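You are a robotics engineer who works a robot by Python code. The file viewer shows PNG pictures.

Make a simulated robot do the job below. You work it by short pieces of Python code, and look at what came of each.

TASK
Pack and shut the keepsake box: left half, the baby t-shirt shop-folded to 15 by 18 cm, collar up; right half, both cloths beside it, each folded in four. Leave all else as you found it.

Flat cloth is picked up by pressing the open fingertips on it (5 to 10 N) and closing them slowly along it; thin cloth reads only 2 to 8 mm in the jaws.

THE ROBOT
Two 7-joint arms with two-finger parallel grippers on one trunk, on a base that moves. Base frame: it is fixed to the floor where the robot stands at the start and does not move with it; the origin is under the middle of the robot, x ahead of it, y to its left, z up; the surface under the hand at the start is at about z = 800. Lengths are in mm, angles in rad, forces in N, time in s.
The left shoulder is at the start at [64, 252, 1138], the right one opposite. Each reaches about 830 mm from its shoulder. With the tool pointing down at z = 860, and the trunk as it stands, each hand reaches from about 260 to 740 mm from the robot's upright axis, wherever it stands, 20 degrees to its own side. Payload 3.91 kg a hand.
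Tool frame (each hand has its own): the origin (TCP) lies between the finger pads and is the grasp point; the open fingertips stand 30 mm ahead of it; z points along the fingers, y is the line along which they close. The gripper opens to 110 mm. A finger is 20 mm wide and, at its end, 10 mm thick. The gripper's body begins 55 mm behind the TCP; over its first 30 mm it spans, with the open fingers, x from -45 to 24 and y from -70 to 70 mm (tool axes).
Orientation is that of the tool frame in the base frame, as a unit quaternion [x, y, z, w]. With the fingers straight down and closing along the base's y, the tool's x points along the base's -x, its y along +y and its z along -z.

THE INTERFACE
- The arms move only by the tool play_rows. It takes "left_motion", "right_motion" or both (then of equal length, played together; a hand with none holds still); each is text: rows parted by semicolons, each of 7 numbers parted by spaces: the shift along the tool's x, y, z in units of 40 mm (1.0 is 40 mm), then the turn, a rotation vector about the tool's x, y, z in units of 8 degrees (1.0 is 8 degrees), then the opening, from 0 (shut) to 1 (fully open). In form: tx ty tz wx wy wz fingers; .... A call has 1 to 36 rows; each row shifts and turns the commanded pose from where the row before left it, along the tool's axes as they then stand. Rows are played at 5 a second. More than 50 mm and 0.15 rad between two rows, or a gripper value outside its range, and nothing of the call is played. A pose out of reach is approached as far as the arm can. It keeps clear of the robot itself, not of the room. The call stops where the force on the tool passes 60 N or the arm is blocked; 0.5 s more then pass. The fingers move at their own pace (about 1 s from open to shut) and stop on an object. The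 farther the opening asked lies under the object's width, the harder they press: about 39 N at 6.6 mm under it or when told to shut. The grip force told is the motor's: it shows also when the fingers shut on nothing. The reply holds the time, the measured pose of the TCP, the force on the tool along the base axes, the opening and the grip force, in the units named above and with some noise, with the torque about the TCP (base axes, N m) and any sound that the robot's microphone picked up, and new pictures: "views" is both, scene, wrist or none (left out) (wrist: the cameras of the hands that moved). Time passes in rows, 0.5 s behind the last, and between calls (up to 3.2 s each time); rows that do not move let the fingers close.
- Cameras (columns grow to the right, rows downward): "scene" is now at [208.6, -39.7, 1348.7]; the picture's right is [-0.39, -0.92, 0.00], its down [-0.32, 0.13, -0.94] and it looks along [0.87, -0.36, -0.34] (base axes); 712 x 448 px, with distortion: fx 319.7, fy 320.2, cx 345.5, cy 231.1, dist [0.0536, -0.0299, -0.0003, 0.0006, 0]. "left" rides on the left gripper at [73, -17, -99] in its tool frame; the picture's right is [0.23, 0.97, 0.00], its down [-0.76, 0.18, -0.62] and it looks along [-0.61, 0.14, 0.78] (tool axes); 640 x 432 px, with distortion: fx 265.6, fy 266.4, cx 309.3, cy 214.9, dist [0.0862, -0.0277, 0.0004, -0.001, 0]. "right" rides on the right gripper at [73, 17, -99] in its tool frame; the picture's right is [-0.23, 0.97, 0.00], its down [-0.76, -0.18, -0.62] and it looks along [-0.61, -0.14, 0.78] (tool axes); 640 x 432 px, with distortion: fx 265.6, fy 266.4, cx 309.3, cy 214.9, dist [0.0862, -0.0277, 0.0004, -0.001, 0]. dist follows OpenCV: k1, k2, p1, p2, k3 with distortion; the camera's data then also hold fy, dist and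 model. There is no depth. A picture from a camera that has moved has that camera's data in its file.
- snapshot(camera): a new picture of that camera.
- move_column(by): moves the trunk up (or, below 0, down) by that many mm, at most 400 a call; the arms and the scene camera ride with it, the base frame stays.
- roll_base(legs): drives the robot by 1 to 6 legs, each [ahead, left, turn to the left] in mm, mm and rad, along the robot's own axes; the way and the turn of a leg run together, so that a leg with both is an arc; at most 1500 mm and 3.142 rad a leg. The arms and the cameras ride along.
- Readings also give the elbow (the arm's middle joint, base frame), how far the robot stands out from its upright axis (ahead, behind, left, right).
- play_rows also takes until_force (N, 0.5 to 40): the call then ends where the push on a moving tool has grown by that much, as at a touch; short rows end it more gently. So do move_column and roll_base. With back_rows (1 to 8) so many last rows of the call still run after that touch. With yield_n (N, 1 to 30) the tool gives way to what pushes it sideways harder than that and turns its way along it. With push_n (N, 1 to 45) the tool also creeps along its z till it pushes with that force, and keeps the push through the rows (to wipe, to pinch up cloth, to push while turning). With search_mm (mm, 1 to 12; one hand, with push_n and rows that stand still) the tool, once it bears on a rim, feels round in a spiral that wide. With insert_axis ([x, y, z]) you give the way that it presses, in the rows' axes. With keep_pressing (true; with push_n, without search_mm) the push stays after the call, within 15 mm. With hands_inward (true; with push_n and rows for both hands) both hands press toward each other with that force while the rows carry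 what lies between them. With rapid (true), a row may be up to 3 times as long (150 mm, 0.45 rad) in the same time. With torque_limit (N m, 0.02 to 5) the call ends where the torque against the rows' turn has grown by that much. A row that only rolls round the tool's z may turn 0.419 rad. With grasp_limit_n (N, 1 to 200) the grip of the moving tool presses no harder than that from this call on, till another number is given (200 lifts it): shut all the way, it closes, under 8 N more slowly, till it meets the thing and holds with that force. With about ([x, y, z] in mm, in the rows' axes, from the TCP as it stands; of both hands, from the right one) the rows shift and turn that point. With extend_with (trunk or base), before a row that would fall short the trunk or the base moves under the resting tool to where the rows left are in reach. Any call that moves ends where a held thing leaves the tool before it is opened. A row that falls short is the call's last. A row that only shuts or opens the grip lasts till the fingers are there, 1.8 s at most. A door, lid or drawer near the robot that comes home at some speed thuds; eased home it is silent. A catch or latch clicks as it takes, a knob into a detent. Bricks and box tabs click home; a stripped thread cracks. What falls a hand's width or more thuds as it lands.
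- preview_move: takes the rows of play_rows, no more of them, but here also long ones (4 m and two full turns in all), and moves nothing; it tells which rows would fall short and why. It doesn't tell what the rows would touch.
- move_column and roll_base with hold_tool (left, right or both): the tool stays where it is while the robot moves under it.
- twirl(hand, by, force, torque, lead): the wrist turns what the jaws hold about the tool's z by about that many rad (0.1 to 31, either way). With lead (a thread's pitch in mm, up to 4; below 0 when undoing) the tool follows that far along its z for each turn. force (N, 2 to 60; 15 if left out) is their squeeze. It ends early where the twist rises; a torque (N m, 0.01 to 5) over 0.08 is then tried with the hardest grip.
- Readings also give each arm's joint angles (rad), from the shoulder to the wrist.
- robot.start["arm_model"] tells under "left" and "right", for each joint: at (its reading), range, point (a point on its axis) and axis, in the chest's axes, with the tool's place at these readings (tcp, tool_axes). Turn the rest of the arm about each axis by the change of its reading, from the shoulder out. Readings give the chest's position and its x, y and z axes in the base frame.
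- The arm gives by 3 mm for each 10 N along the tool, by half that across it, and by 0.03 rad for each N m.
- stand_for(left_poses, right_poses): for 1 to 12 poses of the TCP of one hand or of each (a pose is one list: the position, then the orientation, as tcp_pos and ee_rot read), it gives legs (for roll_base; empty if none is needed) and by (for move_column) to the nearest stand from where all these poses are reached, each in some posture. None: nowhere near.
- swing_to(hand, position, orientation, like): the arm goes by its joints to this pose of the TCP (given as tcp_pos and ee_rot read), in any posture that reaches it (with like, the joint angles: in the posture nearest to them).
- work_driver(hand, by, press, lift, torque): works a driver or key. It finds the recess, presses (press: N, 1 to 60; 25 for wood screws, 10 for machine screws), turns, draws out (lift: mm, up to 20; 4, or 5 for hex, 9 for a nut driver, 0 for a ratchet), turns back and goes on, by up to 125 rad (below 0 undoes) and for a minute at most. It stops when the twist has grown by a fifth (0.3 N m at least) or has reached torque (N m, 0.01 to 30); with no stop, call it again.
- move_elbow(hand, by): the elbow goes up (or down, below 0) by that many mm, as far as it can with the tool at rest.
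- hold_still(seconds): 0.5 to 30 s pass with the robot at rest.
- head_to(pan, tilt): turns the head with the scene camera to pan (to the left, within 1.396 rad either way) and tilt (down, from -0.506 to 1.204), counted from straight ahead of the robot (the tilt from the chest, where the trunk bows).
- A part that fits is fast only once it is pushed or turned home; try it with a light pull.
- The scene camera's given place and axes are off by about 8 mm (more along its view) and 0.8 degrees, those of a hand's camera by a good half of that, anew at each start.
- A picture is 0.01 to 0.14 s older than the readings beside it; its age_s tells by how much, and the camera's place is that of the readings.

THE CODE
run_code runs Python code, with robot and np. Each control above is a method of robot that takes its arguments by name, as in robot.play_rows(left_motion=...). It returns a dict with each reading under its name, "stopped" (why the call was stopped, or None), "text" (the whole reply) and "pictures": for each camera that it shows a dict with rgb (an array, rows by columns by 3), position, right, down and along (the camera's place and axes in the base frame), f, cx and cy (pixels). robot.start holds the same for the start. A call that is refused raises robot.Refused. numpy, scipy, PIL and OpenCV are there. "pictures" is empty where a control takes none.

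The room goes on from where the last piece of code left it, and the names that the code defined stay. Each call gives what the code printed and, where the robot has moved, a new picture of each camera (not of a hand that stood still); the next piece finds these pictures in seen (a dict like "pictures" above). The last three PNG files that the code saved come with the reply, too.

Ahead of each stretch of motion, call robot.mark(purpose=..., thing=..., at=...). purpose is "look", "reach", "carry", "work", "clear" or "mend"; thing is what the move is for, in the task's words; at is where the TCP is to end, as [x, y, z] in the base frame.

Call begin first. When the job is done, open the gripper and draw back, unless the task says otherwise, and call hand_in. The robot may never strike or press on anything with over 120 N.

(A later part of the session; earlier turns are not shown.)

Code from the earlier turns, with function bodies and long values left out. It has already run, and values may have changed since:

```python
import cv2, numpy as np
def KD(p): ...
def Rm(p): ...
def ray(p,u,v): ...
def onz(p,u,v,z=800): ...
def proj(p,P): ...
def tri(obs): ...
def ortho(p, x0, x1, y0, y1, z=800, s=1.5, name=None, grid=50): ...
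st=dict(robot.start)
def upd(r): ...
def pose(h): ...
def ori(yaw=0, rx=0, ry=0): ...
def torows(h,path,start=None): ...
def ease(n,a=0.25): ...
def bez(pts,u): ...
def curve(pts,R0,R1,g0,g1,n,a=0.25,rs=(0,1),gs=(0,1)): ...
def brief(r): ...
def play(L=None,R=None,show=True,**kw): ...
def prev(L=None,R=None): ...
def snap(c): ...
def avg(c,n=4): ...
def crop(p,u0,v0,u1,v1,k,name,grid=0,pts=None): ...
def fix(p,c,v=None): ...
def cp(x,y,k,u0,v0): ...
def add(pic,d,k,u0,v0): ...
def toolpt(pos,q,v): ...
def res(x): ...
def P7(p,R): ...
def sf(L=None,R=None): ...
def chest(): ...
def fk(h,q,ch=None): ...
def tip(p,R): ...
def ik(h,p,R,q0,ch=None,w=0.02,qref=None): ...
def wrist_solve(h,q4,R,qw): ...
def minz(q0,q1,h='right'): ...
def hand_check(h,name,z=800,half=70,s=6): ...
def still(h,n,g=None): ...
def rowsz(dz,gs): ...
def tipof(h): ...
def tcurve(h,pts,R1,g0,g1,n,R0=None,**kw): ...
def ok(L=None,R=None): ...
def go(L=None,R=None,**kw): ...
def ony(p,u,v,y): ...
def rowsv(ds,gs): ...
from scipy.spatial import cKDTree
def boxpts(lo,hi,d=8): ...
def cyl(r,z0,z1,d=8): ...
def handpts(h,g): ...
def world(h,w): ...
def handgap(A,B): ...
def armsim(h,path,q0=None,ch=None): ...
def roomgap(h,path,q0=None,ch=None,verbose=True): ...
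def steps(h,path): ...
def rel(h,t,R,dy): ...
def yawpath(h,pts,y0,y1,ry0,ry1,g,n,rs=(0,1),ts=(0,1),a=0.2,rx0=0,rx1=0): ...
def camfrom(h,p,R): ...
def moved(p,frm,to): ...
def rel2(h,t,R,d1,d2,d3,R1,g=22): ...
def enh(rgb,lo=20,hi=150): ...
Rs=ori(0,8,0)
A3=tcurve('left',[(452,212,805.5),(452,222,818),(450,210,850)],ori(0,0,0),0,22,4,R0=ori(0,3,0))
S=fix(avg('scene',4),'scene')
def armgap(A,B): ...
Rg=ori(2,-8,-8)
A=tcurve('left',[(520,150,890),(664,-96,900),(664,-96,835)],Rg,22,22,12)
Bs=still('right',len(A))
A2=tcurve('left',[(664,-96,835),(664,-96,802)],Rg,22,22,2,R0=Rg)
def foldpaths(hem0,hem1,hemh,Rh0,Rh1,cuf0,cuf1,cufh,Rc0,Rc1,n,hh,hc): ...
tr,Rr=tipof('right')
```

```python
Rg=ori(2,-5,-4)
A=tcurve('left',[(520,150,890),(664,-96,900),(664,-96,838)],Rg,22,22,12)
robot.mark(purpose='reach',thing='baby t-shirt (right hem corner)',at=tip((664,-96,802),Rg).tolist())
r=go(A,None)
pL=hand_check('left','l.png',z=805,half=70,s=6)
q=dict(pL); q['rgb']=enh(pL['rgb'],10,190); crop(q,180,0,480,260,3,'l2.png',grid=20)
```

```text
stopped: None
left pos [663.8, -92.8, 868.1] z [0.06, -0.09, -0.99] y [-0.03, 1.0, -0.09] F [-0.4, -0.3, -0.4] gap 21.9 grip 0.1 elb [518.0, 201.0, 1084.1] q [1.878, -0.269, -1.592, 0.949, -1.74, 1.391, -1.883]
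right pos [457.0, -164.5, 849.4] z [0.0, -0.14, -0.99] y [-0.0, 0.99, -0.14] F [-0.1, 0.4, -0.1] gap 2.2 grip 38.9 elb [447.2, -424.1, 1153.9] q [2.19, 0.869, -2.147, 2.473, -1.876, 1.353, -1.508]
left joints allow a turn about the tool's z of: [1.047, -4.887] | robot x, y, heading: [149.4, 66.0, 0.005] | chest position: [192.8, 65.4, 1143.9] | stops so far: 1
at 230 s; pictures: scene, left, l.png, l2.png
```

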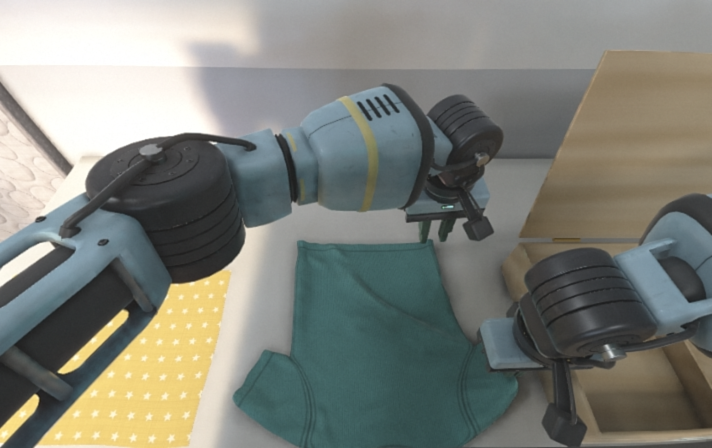

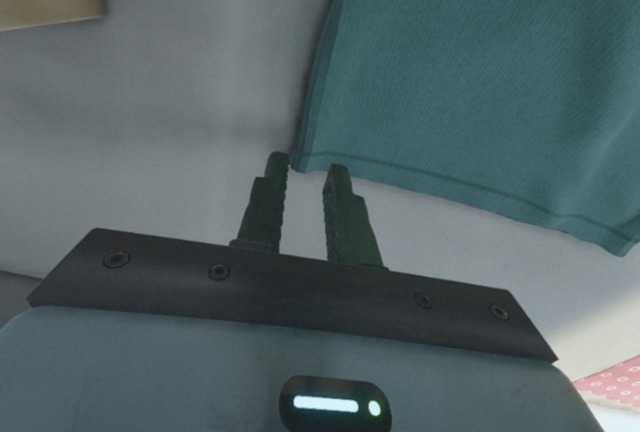

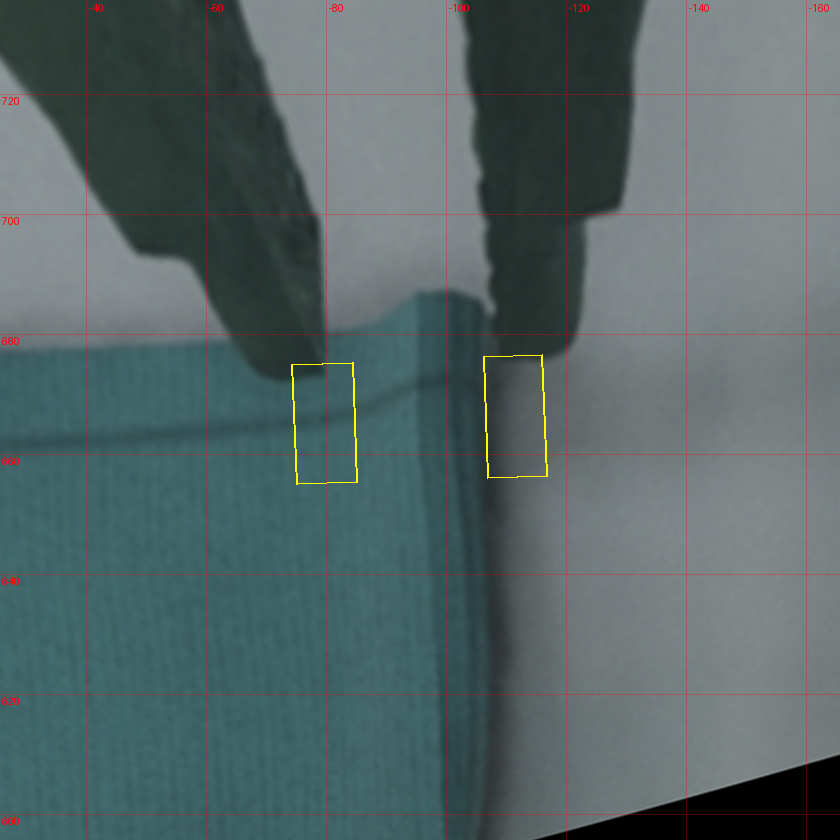

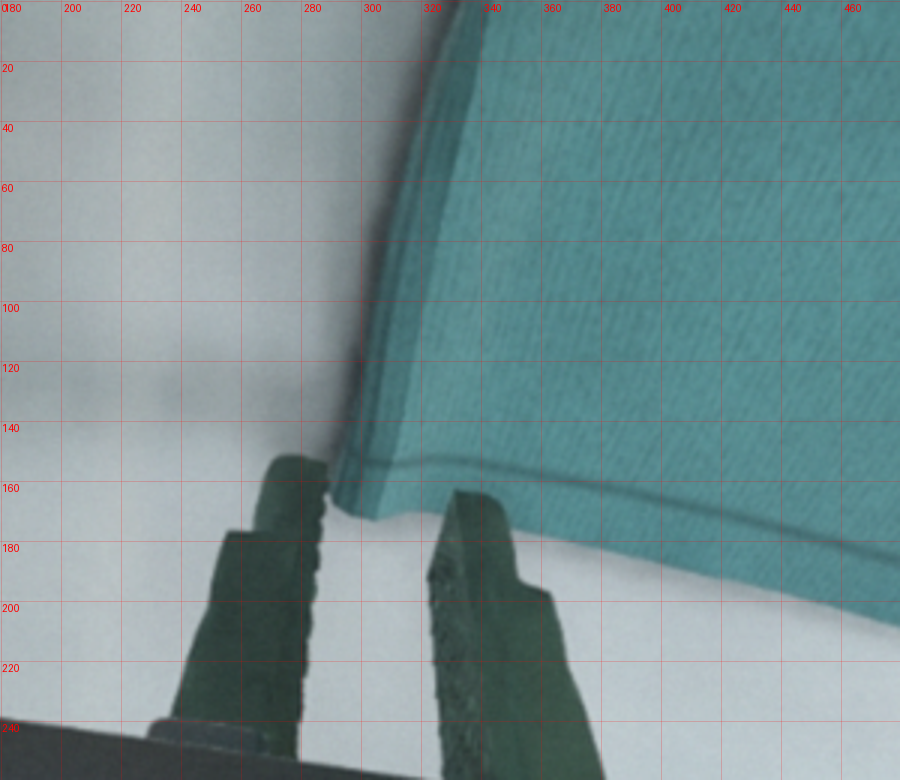

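```python
Rg=ori(2,-2,-3)
A=tcurve('left',[(662,-98,810)],Rg,22,22,4)
r=go(A,None,show=False)
r=upd(robot.play_rows(left_motion=rowsz([3,2],[22]*4),push_n=7)); print(st['left_tcp_pos'],st['left_ft_force'])
r=upd(robot.play_rows(left_motion=rowsz([],[17,12,7,0,0]),push_n=7)); brief(r)
S=fix(avg('scene',3),'scene'); ortho(S,340,760,-220,290,z=805,s=2,name='o.png')
```

```text
PREVIEW: left hand would fall short: row 3, 4 (row 3: the arm would meet the robot's body; short by 6.0 mm and 0.017 rad; no clear posture reaches the last pose from here; it does with the base 100.0 mm ahead and 0.0 to the left; it does with the tool turned by [-0.262, -0.017, -0.017] rad about the base axes; with extend_with the robot looks for a place from which the rows are in reach)
Traceback (most recent call last):
  File "code104", line 3, in <module>
    r=go(A,None,show=False)
  File "code29", line 10, in go
    if not ok(L,R): raise SystemExit('not played')
                    ^^^^^^^^^^^^^^^^^^^^^^^^^^^^^^
SystemExit: not played
at 230 s; pictures: scene
```

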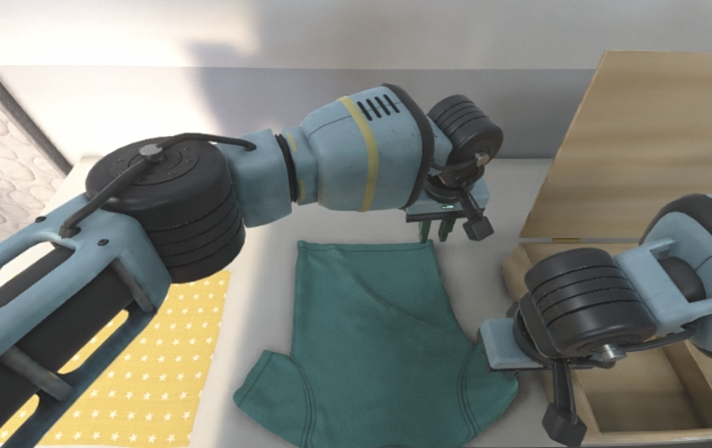

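```python
Rg=ori(2,-8,-4)
A=tcurve('left',[(662,-97,811)],Rg,22,22,4)
print(ok(A+[(tip((662,-98,799),Rg),Rg,22)],None))
r=go(A,None,show=False)
r=upd(robot.play_rows(left_motion=rowsz([3,2],[22]*4),push_n=7)); print(st['left_tcp_pos'],st['left_ft_force'])
r=upd(robot.play_rows(left_motion=rowsz([],[17,12,7,0,0]),push_n=7)); brief(r)
S=fix(avg('scene',3),'scene'); ortho(S,340,760,-220,290,z=805,s=2,name='o.png')
```

```text
True
[660.0, -93.9, 835.9] [-0.6, 0.6, 8.9]
stopped: None
left pos [660.0, -93.9, 834.8] z [0.08, -0.14, -0.99] y [-0.02, 0.99, -0.14] F [-0.4, -0.1, 7.6] gap 1.9 grip 37.9 elb [517.0, 209.1, 1063.2] q [1.817, -0.243, -1.62, 0.977, -1.78, 1.299, -1.874]
right pos [456.7, -164.4, 849.7] z [0.0, -0.14, -0.99] y [-0.0, 0.99, -0.14] F [-0.1, 0.3, 0.0] gap 2.2 grip 39.1 elb [447.0, -423.8, 1153.9] q [2.19, 0.869, -2.147, 2.471, -1.876, 1.353, -1.508]
left joints allow a turn about the tool's z of: [1.047, -5.061] | robot x, y, heading: [149.4, 66.0, 0.005] | chest position: [191.9, 65.2, 1143.9] | stops so far: 1
at 234 s; pictures: scene, left, o.png
```

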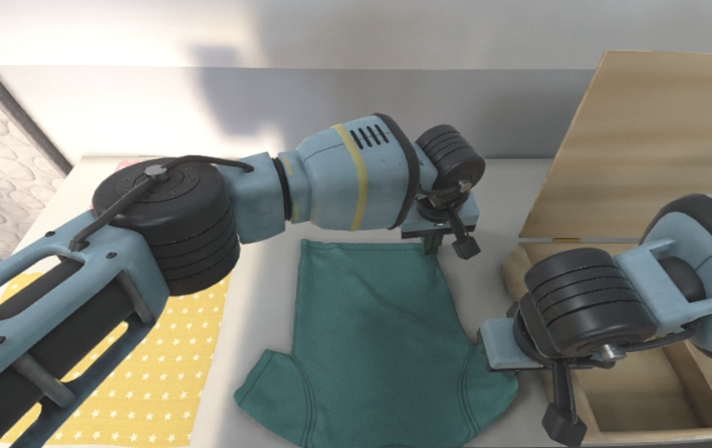

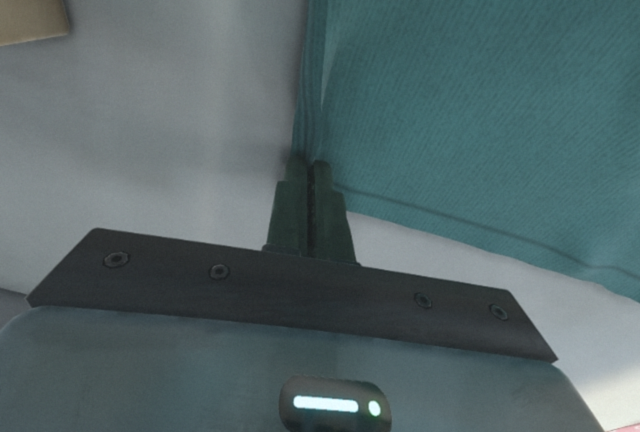

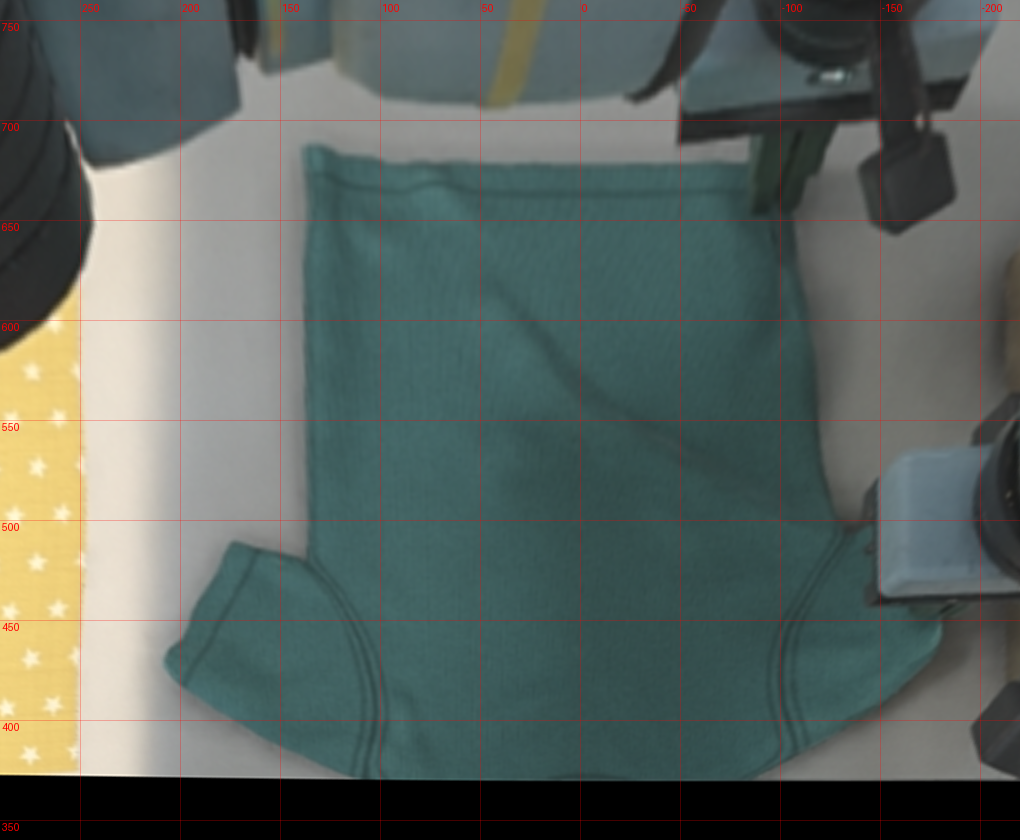

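```python
tl,Rl=tipof('left'); tr,Rr=tipof('right')
H,C=foldpaths(tl,(667,-32,821),38,Rl,ori(2,-25,-4),tr,(449,12,827),80,Rr,ori(3,-20,-3),13,'left','right')
H=[(p+np.array([5*np.sin(np.pi*min(1,(i+1)/13))**0.5,0,0]),Q,g) for i,(p,Q,g) in enumerate(H)]
print(steps('left',H),steps('right',C),handgap(H,C),armgap(H,C))
robot.mark(purpose='work',thing='baby t-shirt (right side fold)',at=C[-1][0].tolist())
r=go(H,C)
S=fix(avg('scene',3),'scene'); ortho(S,340,760,-220,290,z=808,s=2,name='o.png')
```

```text
(np.float64(9.4), 0.028) (np.float64(22.3), 0.02) [43. 45. 47. 49. 51. 53. 55. 57. 58. 60. 60. 60. 58.] [90, 96, 92, 88, 85, 83, 83, 82, 79, 77, 74, 72, 70]
stopped: None
left pos [665.1, -19.5, 844.3] z [0.06, -0.42, -0.91] y [-0.01, 0.91, -0.42] F [-0.7, -1.9, -1.3] gap 1.9 grip 38.3 elb [529.0, 342.1, 1037.1] q [1.749, 0.161, -1.517, 1.414, -1.775, 1.1, -1.899]
right pos [448.8, 21.7, 855.1] z [0.04, -0.33, -0.94] y [-0.03, 0.94, -0.34] F [-0.1, 0.2, -0.2] gap 2.2 grip 39.0 elb [545.8, -178.8, 1154.0] q [2.145, 0.063, -1.974, 2.108, -1.573, 1.504, -1.155]
left joints allow a turn about the tool's z of: [1.047, -5.411] | right joints allow a turn about the tool's z of: [4.189, -1.745] | robot x, y, heading: [149.4, 66.0, 0.005] | chest position: [193.0, 65.1, 1141.8] | stops so far: 1
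at 237 s; pictures: scene, right, left, o.png
```

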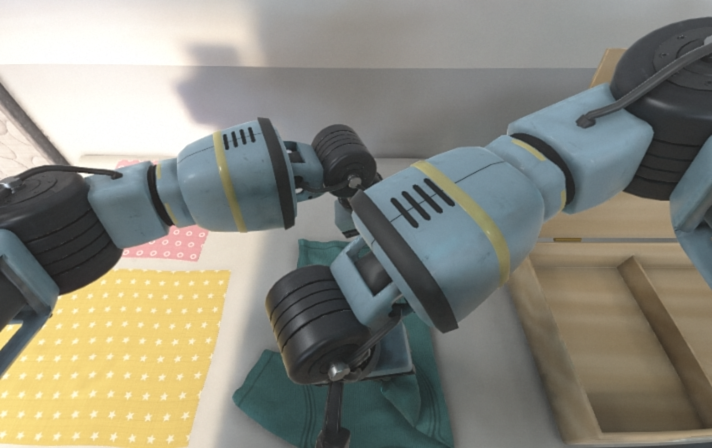

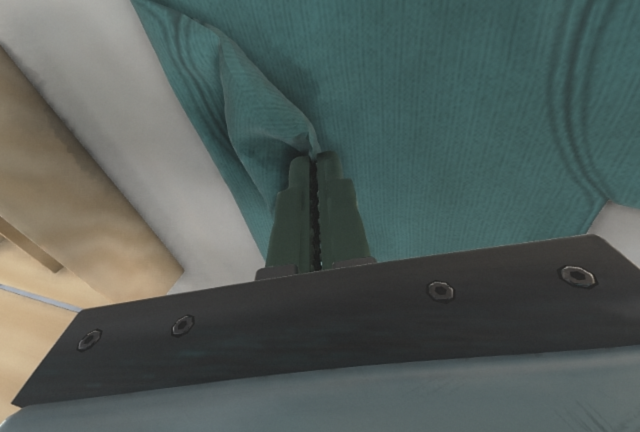

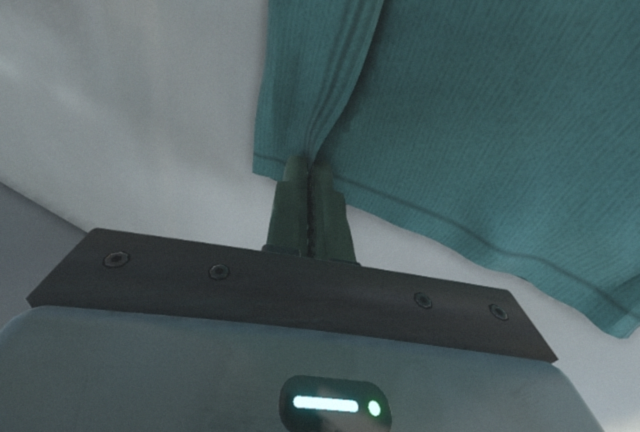

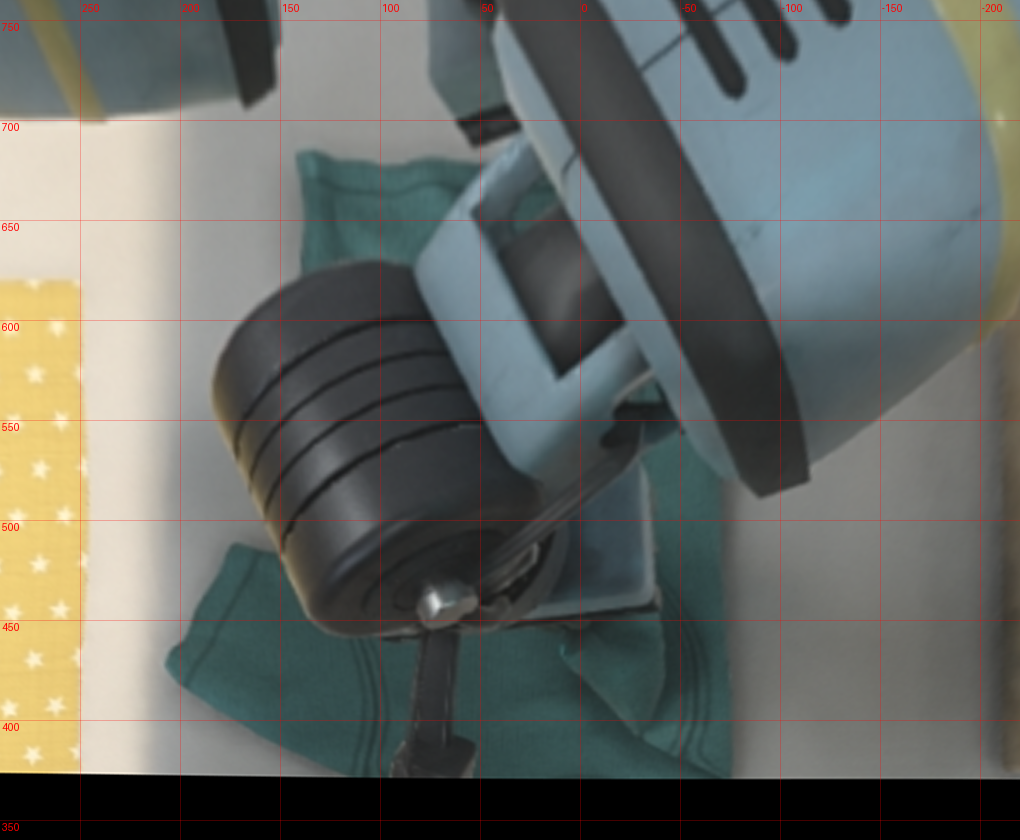

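```python
pL=fix(avg('left',3),'left'); pR=fix(avg('right',3),'right')
print([onz(pL,u,v,810).round().tolist() for u,v in [(253,170),(258,100),(268,30),(270,2)]])
print([onz(pR,u,v,810).round().tolist() for u,v in [(133,2),(180,100),(230,185),(262,260)]])
print([onz(S,u,v,810).round().tolist() for u,v in [(454,444),(447,400),(440,365),(433,335)]])
q=dict(pR); q['rgb']=enh(pR['rgb'],10,170); crop(q,110,0,420,280,3,'r.png',grid=20)
q=dict(pL); q['rgb']=enh(pL['rgb'],10,170); ortho(q,560,720,-100,160,z=808,s=4,name='l.png',grid=20)
```

```text
[[687.0, -71.0, 810.0], [642.0, -72.0, 810.0], [610.0, -70.0, 810.0], [601.0, -70.0, 810.0]]
[[372.0, -70.0, 810.0], [416.0, -72.0, 810.0], [475.0, -66.0, 810.0], [562.0, -70.0, 810.0]]
[[374.0, -76.0, 810.0], [422.0, -77.0, 810.0], [465.0, -76.0, 810.0], [507.0, -74.0, 810.0]]
at 237 s; pictures: r.png, l.png
```

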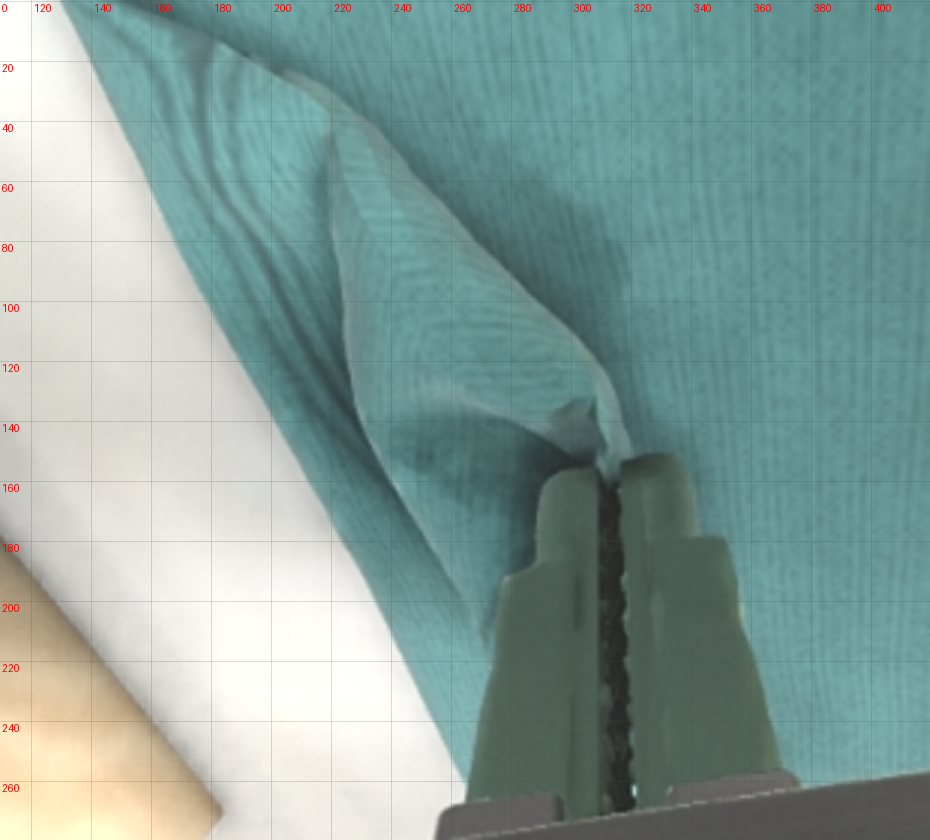

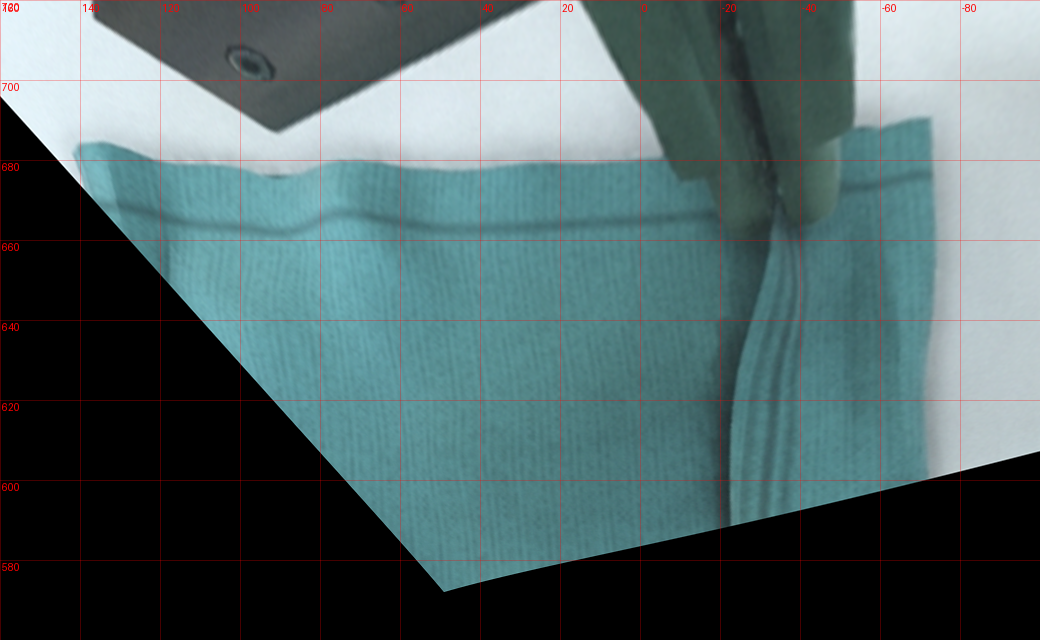

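```python
tl,Rl=tipof('left'); tr,Rr=tipof('right'); print(tl,tr)
H=tcurve('left',[(668,-12,820)],Rl,0,0,4); C=tcurve('right',[(450,34,825)],Rr,0,0,4)
r=go(H,C,show=False)
pL=fix(avg('left',3),'left'); pR=fix(avg('right',3),'right'); S=fix(avg('scene',3),'scene')
q=dict(pR); q['rgb']=enh(pR['rgb'],10,170); ortho(q,350,560,-100,160,z=808,s=4,name='r.png',grid=20)
q=dict(pL); q['rgb']=enh(pL['rgb'],10,170); ortho(q,560,720,-100,160,z=808,s=4,name='l.png',grid=20)
```

```text
[666.91 -32.13 817.15] [450.13  11.67 826.86]
at 239 s; pictures: scene, right, left, r.png, l.png
```

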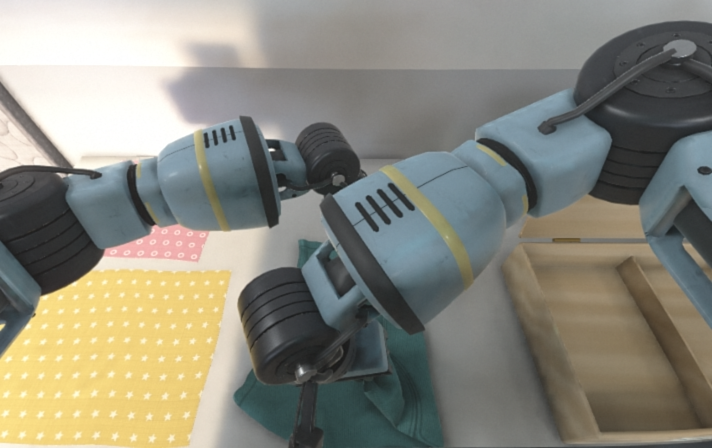

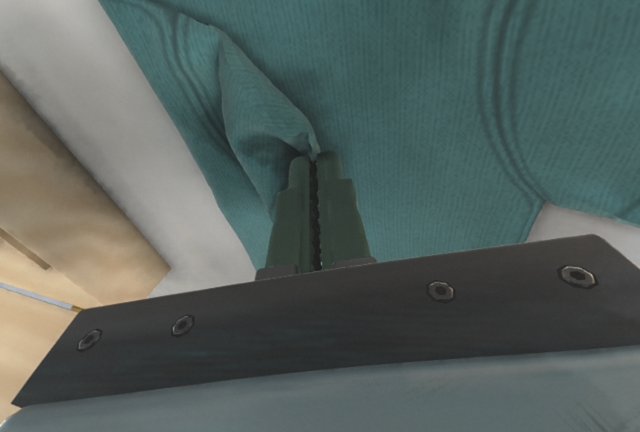

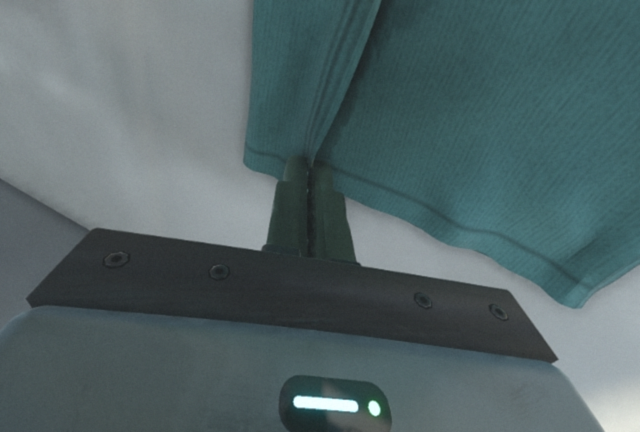

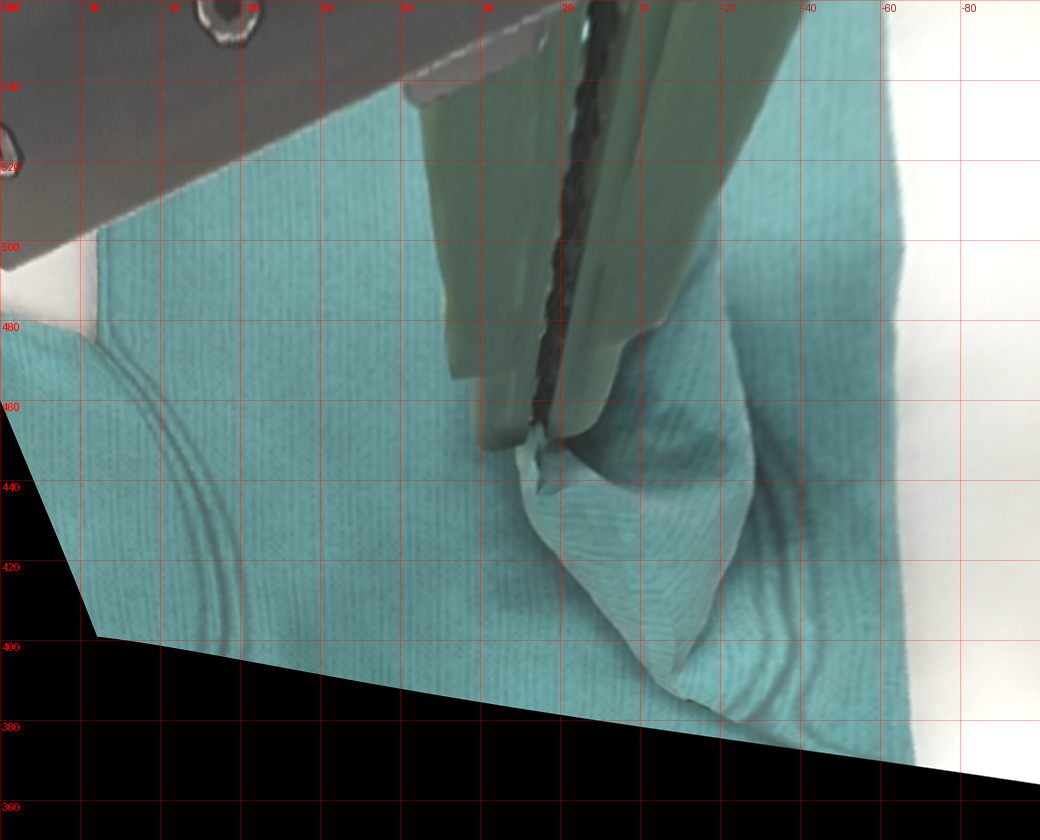

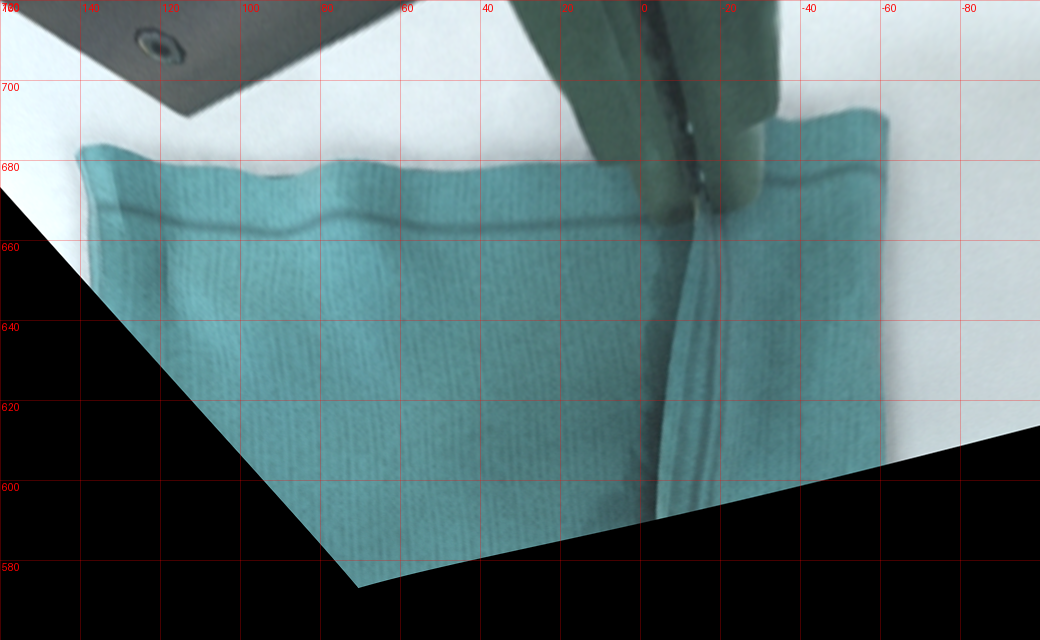

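```python
tl,Rl=tipof('left'); tr,Rr=tipof('right'); print(tl,tr)
C=tcurve('right',[(450,20,822)],Rr,0,0,3); H=[(tip(tl,Rl),Rl,0)]*3
C+=[(C[-1][0],Rr,g) for g in (10,18)]; H+=[(H[-1][0],Rl,g) for g in (10,18)]
RgL=ori(0,0,0); RgR=ori(-12,4,0)
H2=tcurve('left',[tl,(668,20,835),(665,60,890),(662,130,880),(662,130,842)],RgL,18,22,12,R0=Rl)
C2=tcurve('right',[(450,20,822),(450,55,835),(445,100,890),(432,188,880),(432,188,842)],RgR,18,22,12,R0=Rr)
A=H+H2; B=C+C2
print(steps('left',A),steps('right',B),handgap(A,B),armgap(A,B)); roomgap('right',B); roomgap('left',A)
print(ok(A+[(tip((662,130,800),RgL),RgL,22)],B+[(tip((432,188,800),RgR),RgR,22)]))
```

```text
[668.61 -11.83 820.65] [449.97  34.19 824.66]
(np.float64(16.7), 0.045) (np.float64(19.0), 0.05) [59. 59. 59. 59. 59. 59. 60. 61. 62. 64. 67. 70. 73. 77. 80. 82. 83.] [69, 71, 73, 73, 73, 72, 72, 71, 71, 70, 69, 69, 69, 71, 71, 71, 71]
right hand-lid 254 hand-box 207 arm-lid 104 arm-box 221 lowest 815 ikerr 0.0 q end [ 2.06 -0.14 -1.8   1.87 -1.66  1.28 -0.9 ] elbow [ 537. -109. 1133.]
left hand-lid 178 hand-box 186 arm-lid 249 arm-box 284 lowest 812 ikerr 0.0 q end [ 1.91  0.36 -1.62  1.57 -1.69  1.48 -1.92] elbow [ 528.  407. 1093.]
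True
at 239 s; pictures: scene
```

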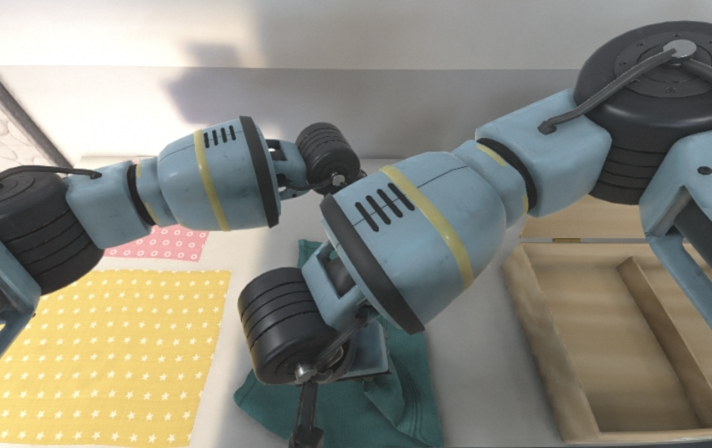

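```python
RgR=ori(2,4,0)
C2=tcurve('right',[(450,20,822),(450,55,835),(445,100,890),(439,184,880),(439,184,842)],RgR,18,22,12,R0=Rr)
A=H+H2; B=C+C2
print(ok(A+[(tip((662,130,800),RgL),RgL,22)],B+[(tip((439,184,800),RgR),RgR,22)]))
robot.mark(purpose='work',thing='baby t-shirt (right side fold)',at=C[-1][0].tolist())
r=go(A[:5],B[:5],show=False)
robot.mark(purpose='reach',thing='baby t-shirt (left cuff and left hem corner)',at=B[-1][0].tolist())
r=go(A[5:],B[5:])
pL=hand_check('left','l.png',z=805,half=90,s=5); pR=hand_check('right','r.png',z=803,half=90,s=5)
```

```text
True
stopped: None
left pos [662.3, 130.5, 871.9] z [0.0, -0.0, -1.0] y [-0.0, 1.0, -0.0] F [0.0, -0.1, -0.2] gap 21.1 grip 0.2 elb [528.0, 407.9, 1090.9] q [1.904, 0.36, -1.606, 1.571, -1.696, 1.485, -1.923]
right pos [438.6, 182.1, 871.9] z [0.0, 0.07, -1.0] y [-0.03, 1.0, 0.07] F [0.1, 0.1, -0.1] gap 21.1 grip 0.0 elb [537.9, -115.1, 1131.0] q [2.049, -0.124, -1.801, 1.873, -1.665, 1.283, -1.161]
left joints allow a turn about the tool's z of: [1.047, -5.061] | right joints allow a turn about the tool's z of: [4.189, -1.745] | robot x, y, heading: [149.4, 66.0, 0.005] | chest position: [192.7, 64.8, 1144.5] | stops so far: 1
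at 243 s; pictures: scene, right, left, l.png, r.png
```

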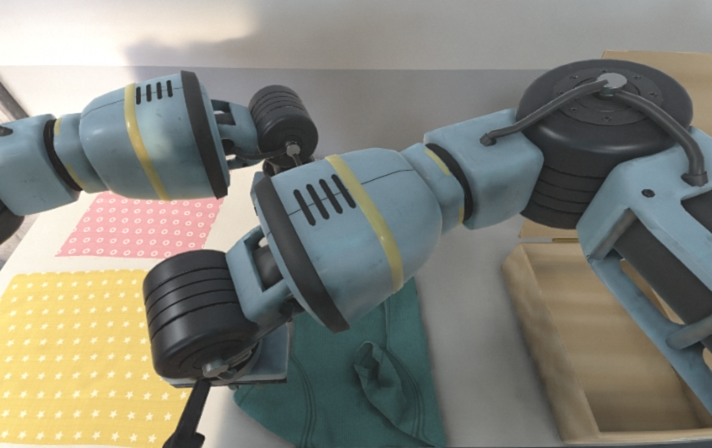

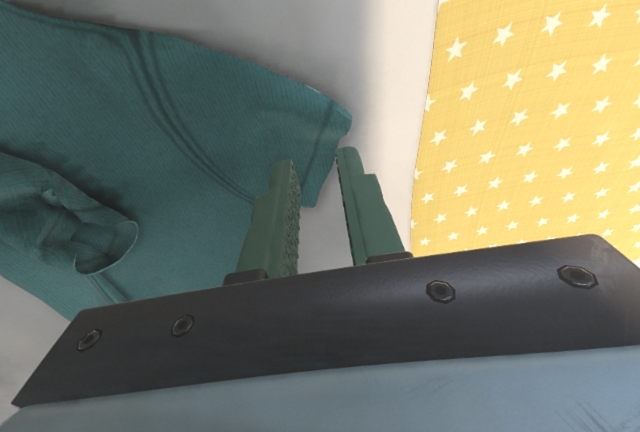

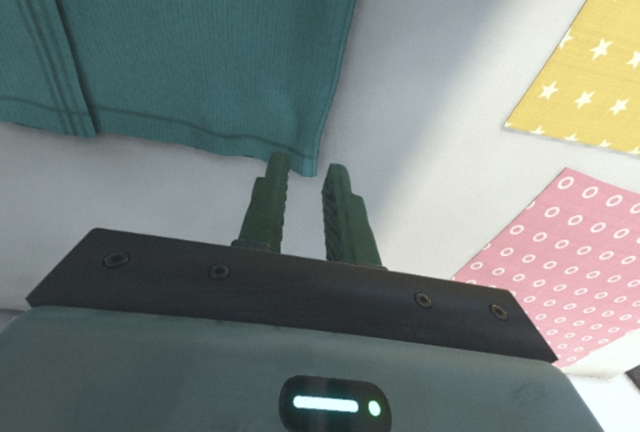

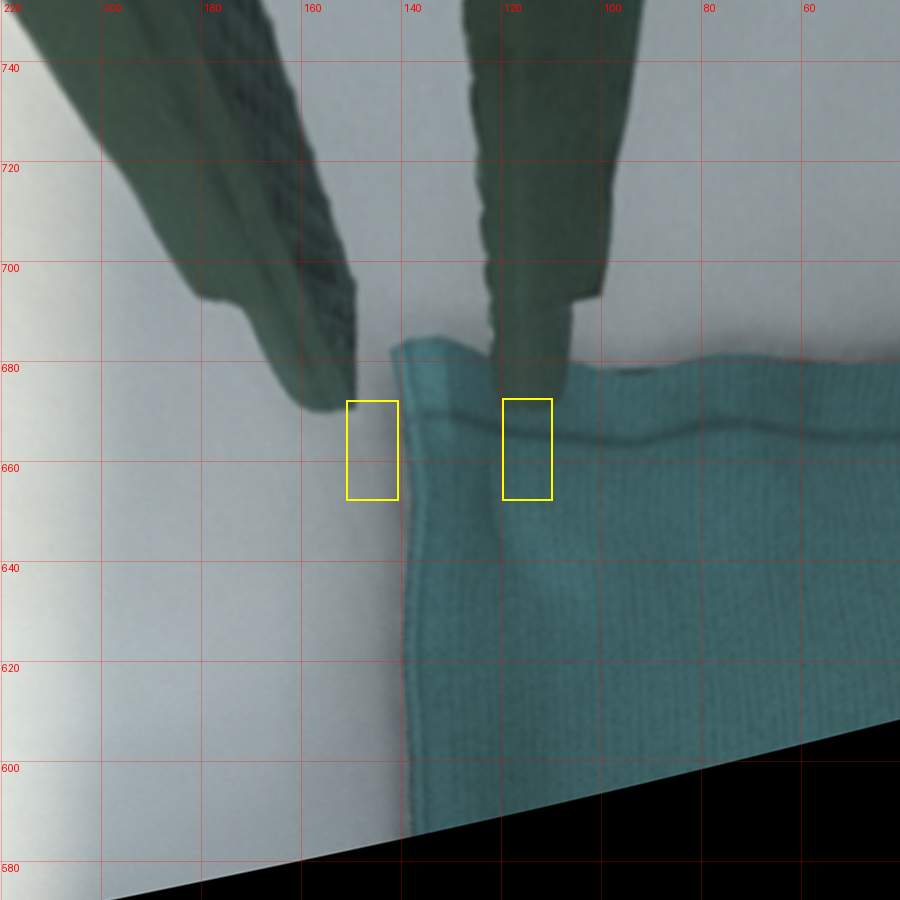

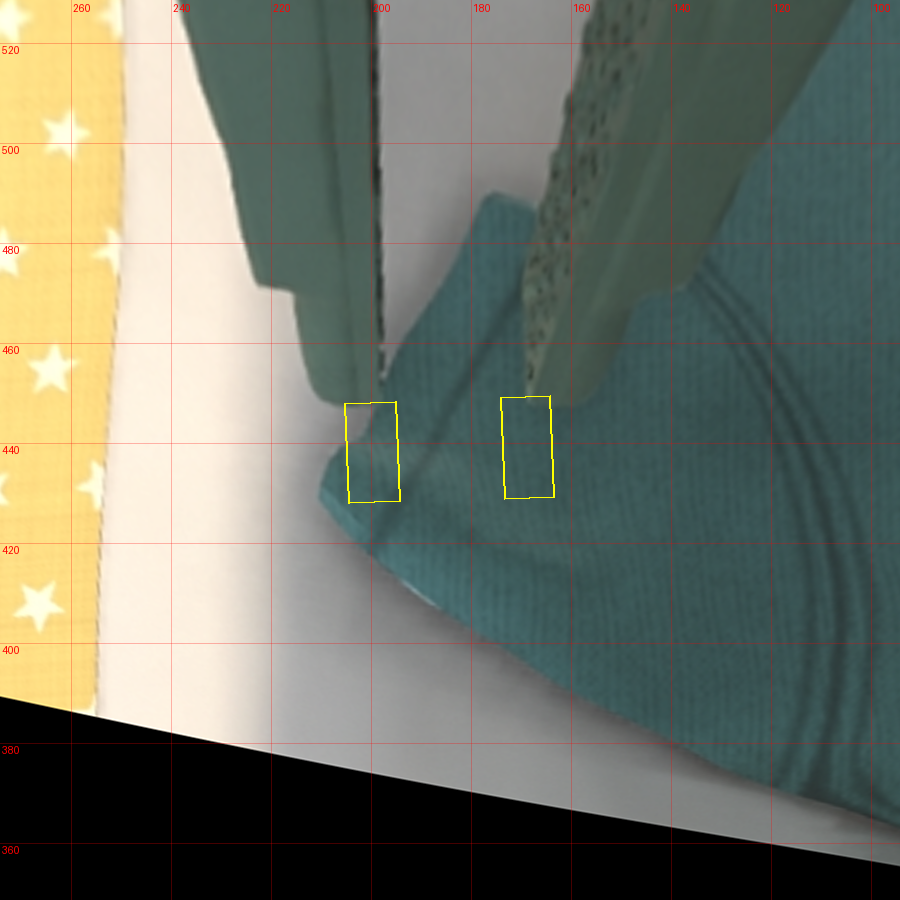

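```python
S=fix(avg('scene',6),'scene'); pR=fix(avg('right',5),'right')
q=dict(S); q['rgb']=enh(S['rgb'],20,130); crop(q,320,300,460,448,7,'s.png',grid=20)
q=dict(pR); q['rgb']=enh(pR['rgb'],15,120); crop(q,0,130,190,340,5,'r.png',grid=20)
print([onz(S,u,v,810).round().tolist() for u,v in [(447,444),(440,400),(432,350),(424,320),(416,285)]])
```

```text
[[373.0, -68.0, 810.0], [421.0, -69.0, 810.0], [485.0, -70.0, 810.0], [530.0, -65.0, 810.0], [590.0, -62.0, 810.0]]
at 243 s; pictures: s.png, r.png
```

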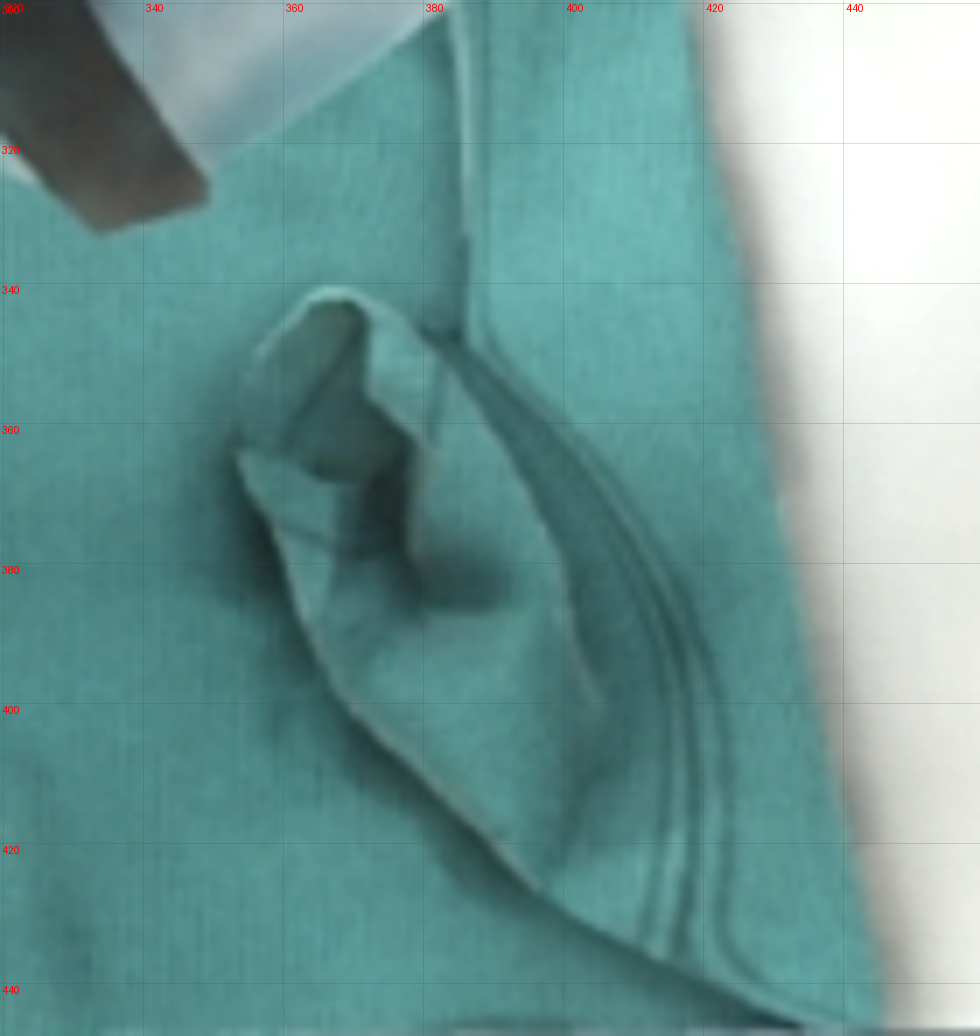

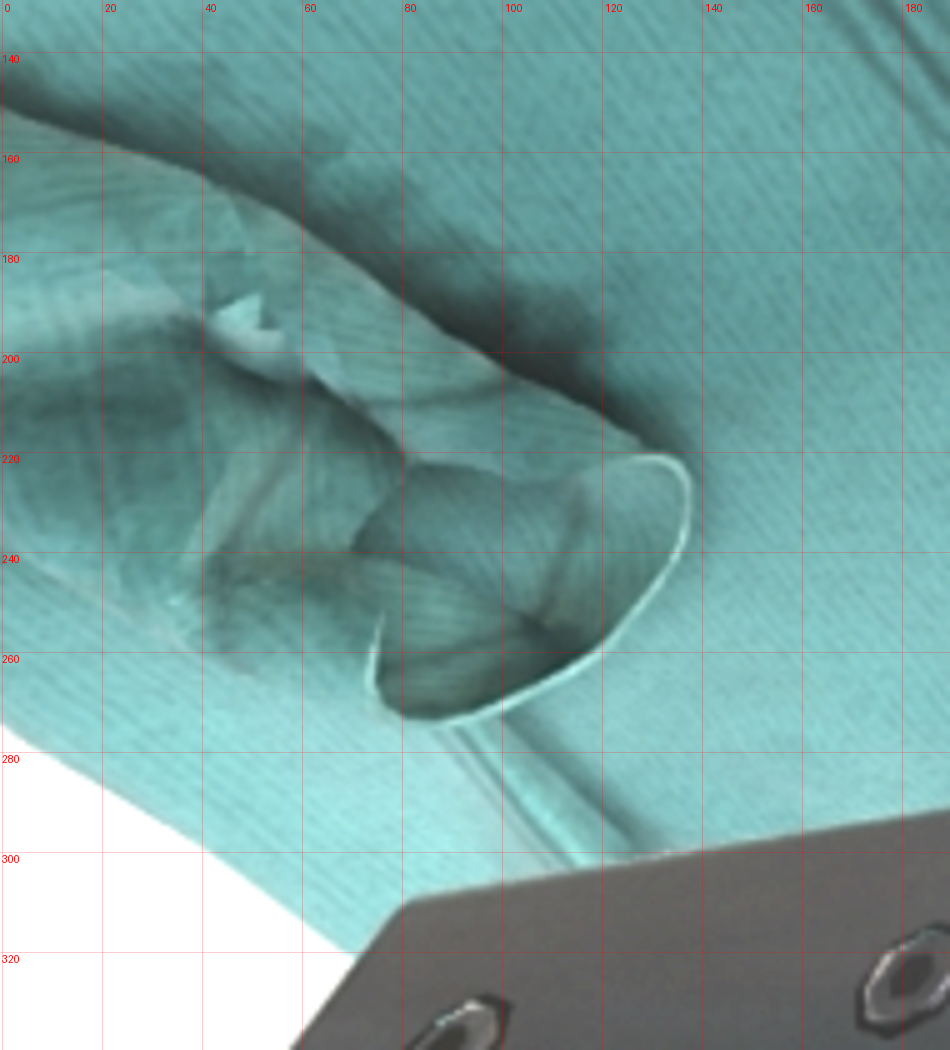

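```python
print('far rim',tri([(S,368,341),(pR,88,274)]))
print('left rim',tri([(S,353,364),(pR,131,220)]))
print('right rim',tri([(S,372,356),(pR,70,240)]))
print('ridge',tri([(S,400,385),(pR,2,243)]))
print('cuff seam',tri([(S,359,375),(pR,101,207)]))
```

```text
far rim (array([487.49,  23.98, 835.17]), [2.332202590708968, 2.3322025907089188])
left rim (array([468.84,  45.98, 803.55]), [1.3200545364270637, 1.3200545364272072])
right rim (array([469.51,  17.99, 821.51]), [4.009766668453122, 4.009766668453031])
ridge (array([444.2 , -12.17, 828.04]), [9.23429613840145, 9.23429613840166])
cuff seam (array([452.98,  37.79, 806.93]), [0.7779986805230951, 0.7779986805232023])
at 243 s; pictures: none, as the robot has not moved
```

```python
RgL=ori(0,2,0); RgR=ori(2,1,0)
A=tcurve('left',[(662,131,811)],RgL,22,22,4); B=tcurve('right',[(441,187,811)],RgR,22,22,4)
r=go(A,B,show=False)
m=rowsz([3,2],[22]*4); r=upd(robot.play_rows(left_motion=m,right_motion=m,push_n=7)); print(st['left_tcp_pos'],st['left_ft_force'],st['right_tcp_pos'],st['right_ft_force'])
m=rowsz([],[17,12,7,0,0]); r=upd(robot.play_rows(left_motion=m,right_motion=m,push_n=7)); brief(r)
pL=hand_check('left','l.png',z=805,half=150,s=3); pR=hand_check('right','r.png',z=805,half=150,s=3)
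```

```text
[661.7, 130.1, 832.9] [-0.8, 0.3, 8.6] [441.0, 186.8, 831.3] [0.4, -1.5, 11.2]
stopped: None
left pos [661.7, 129.1, 832.7] z [0.0, 0.04, -1.0] y [0.01, 1.0, 0.04] F [-0.2, -0.7, 6.0] gap 3.0 grip 35.5 elb [527.9, 396.1, 1073.0] q [1.854, 0.323, -1.655, 1.52, -1.758, 1.454, -1.932]
right pos [440.9, 187.1, 831.5] z [0.0, 0.01, -1.0] y [-0.04, 1.0, 0.01] F [-1.3, -0.6, 6.8] gap 0.0 grip 13.5 elb [531.9, -96.0, 1109.0] q [1.988, -0.183, -1.878, 1.772, -1.689, 1.279, -1.194]
left joints allow a turn about the tool's z of: [1.047, -5.236] | right joints allow a turn about the tool's z of: [4.538, -1.745] | robot x, y, heading: [149.4, 66.0, 0.005] | chest position: [191.9, 64.7, 1144.6] | stops so far: 1
at 252 s; pictures: scene, right, left, l.png, r.png
```

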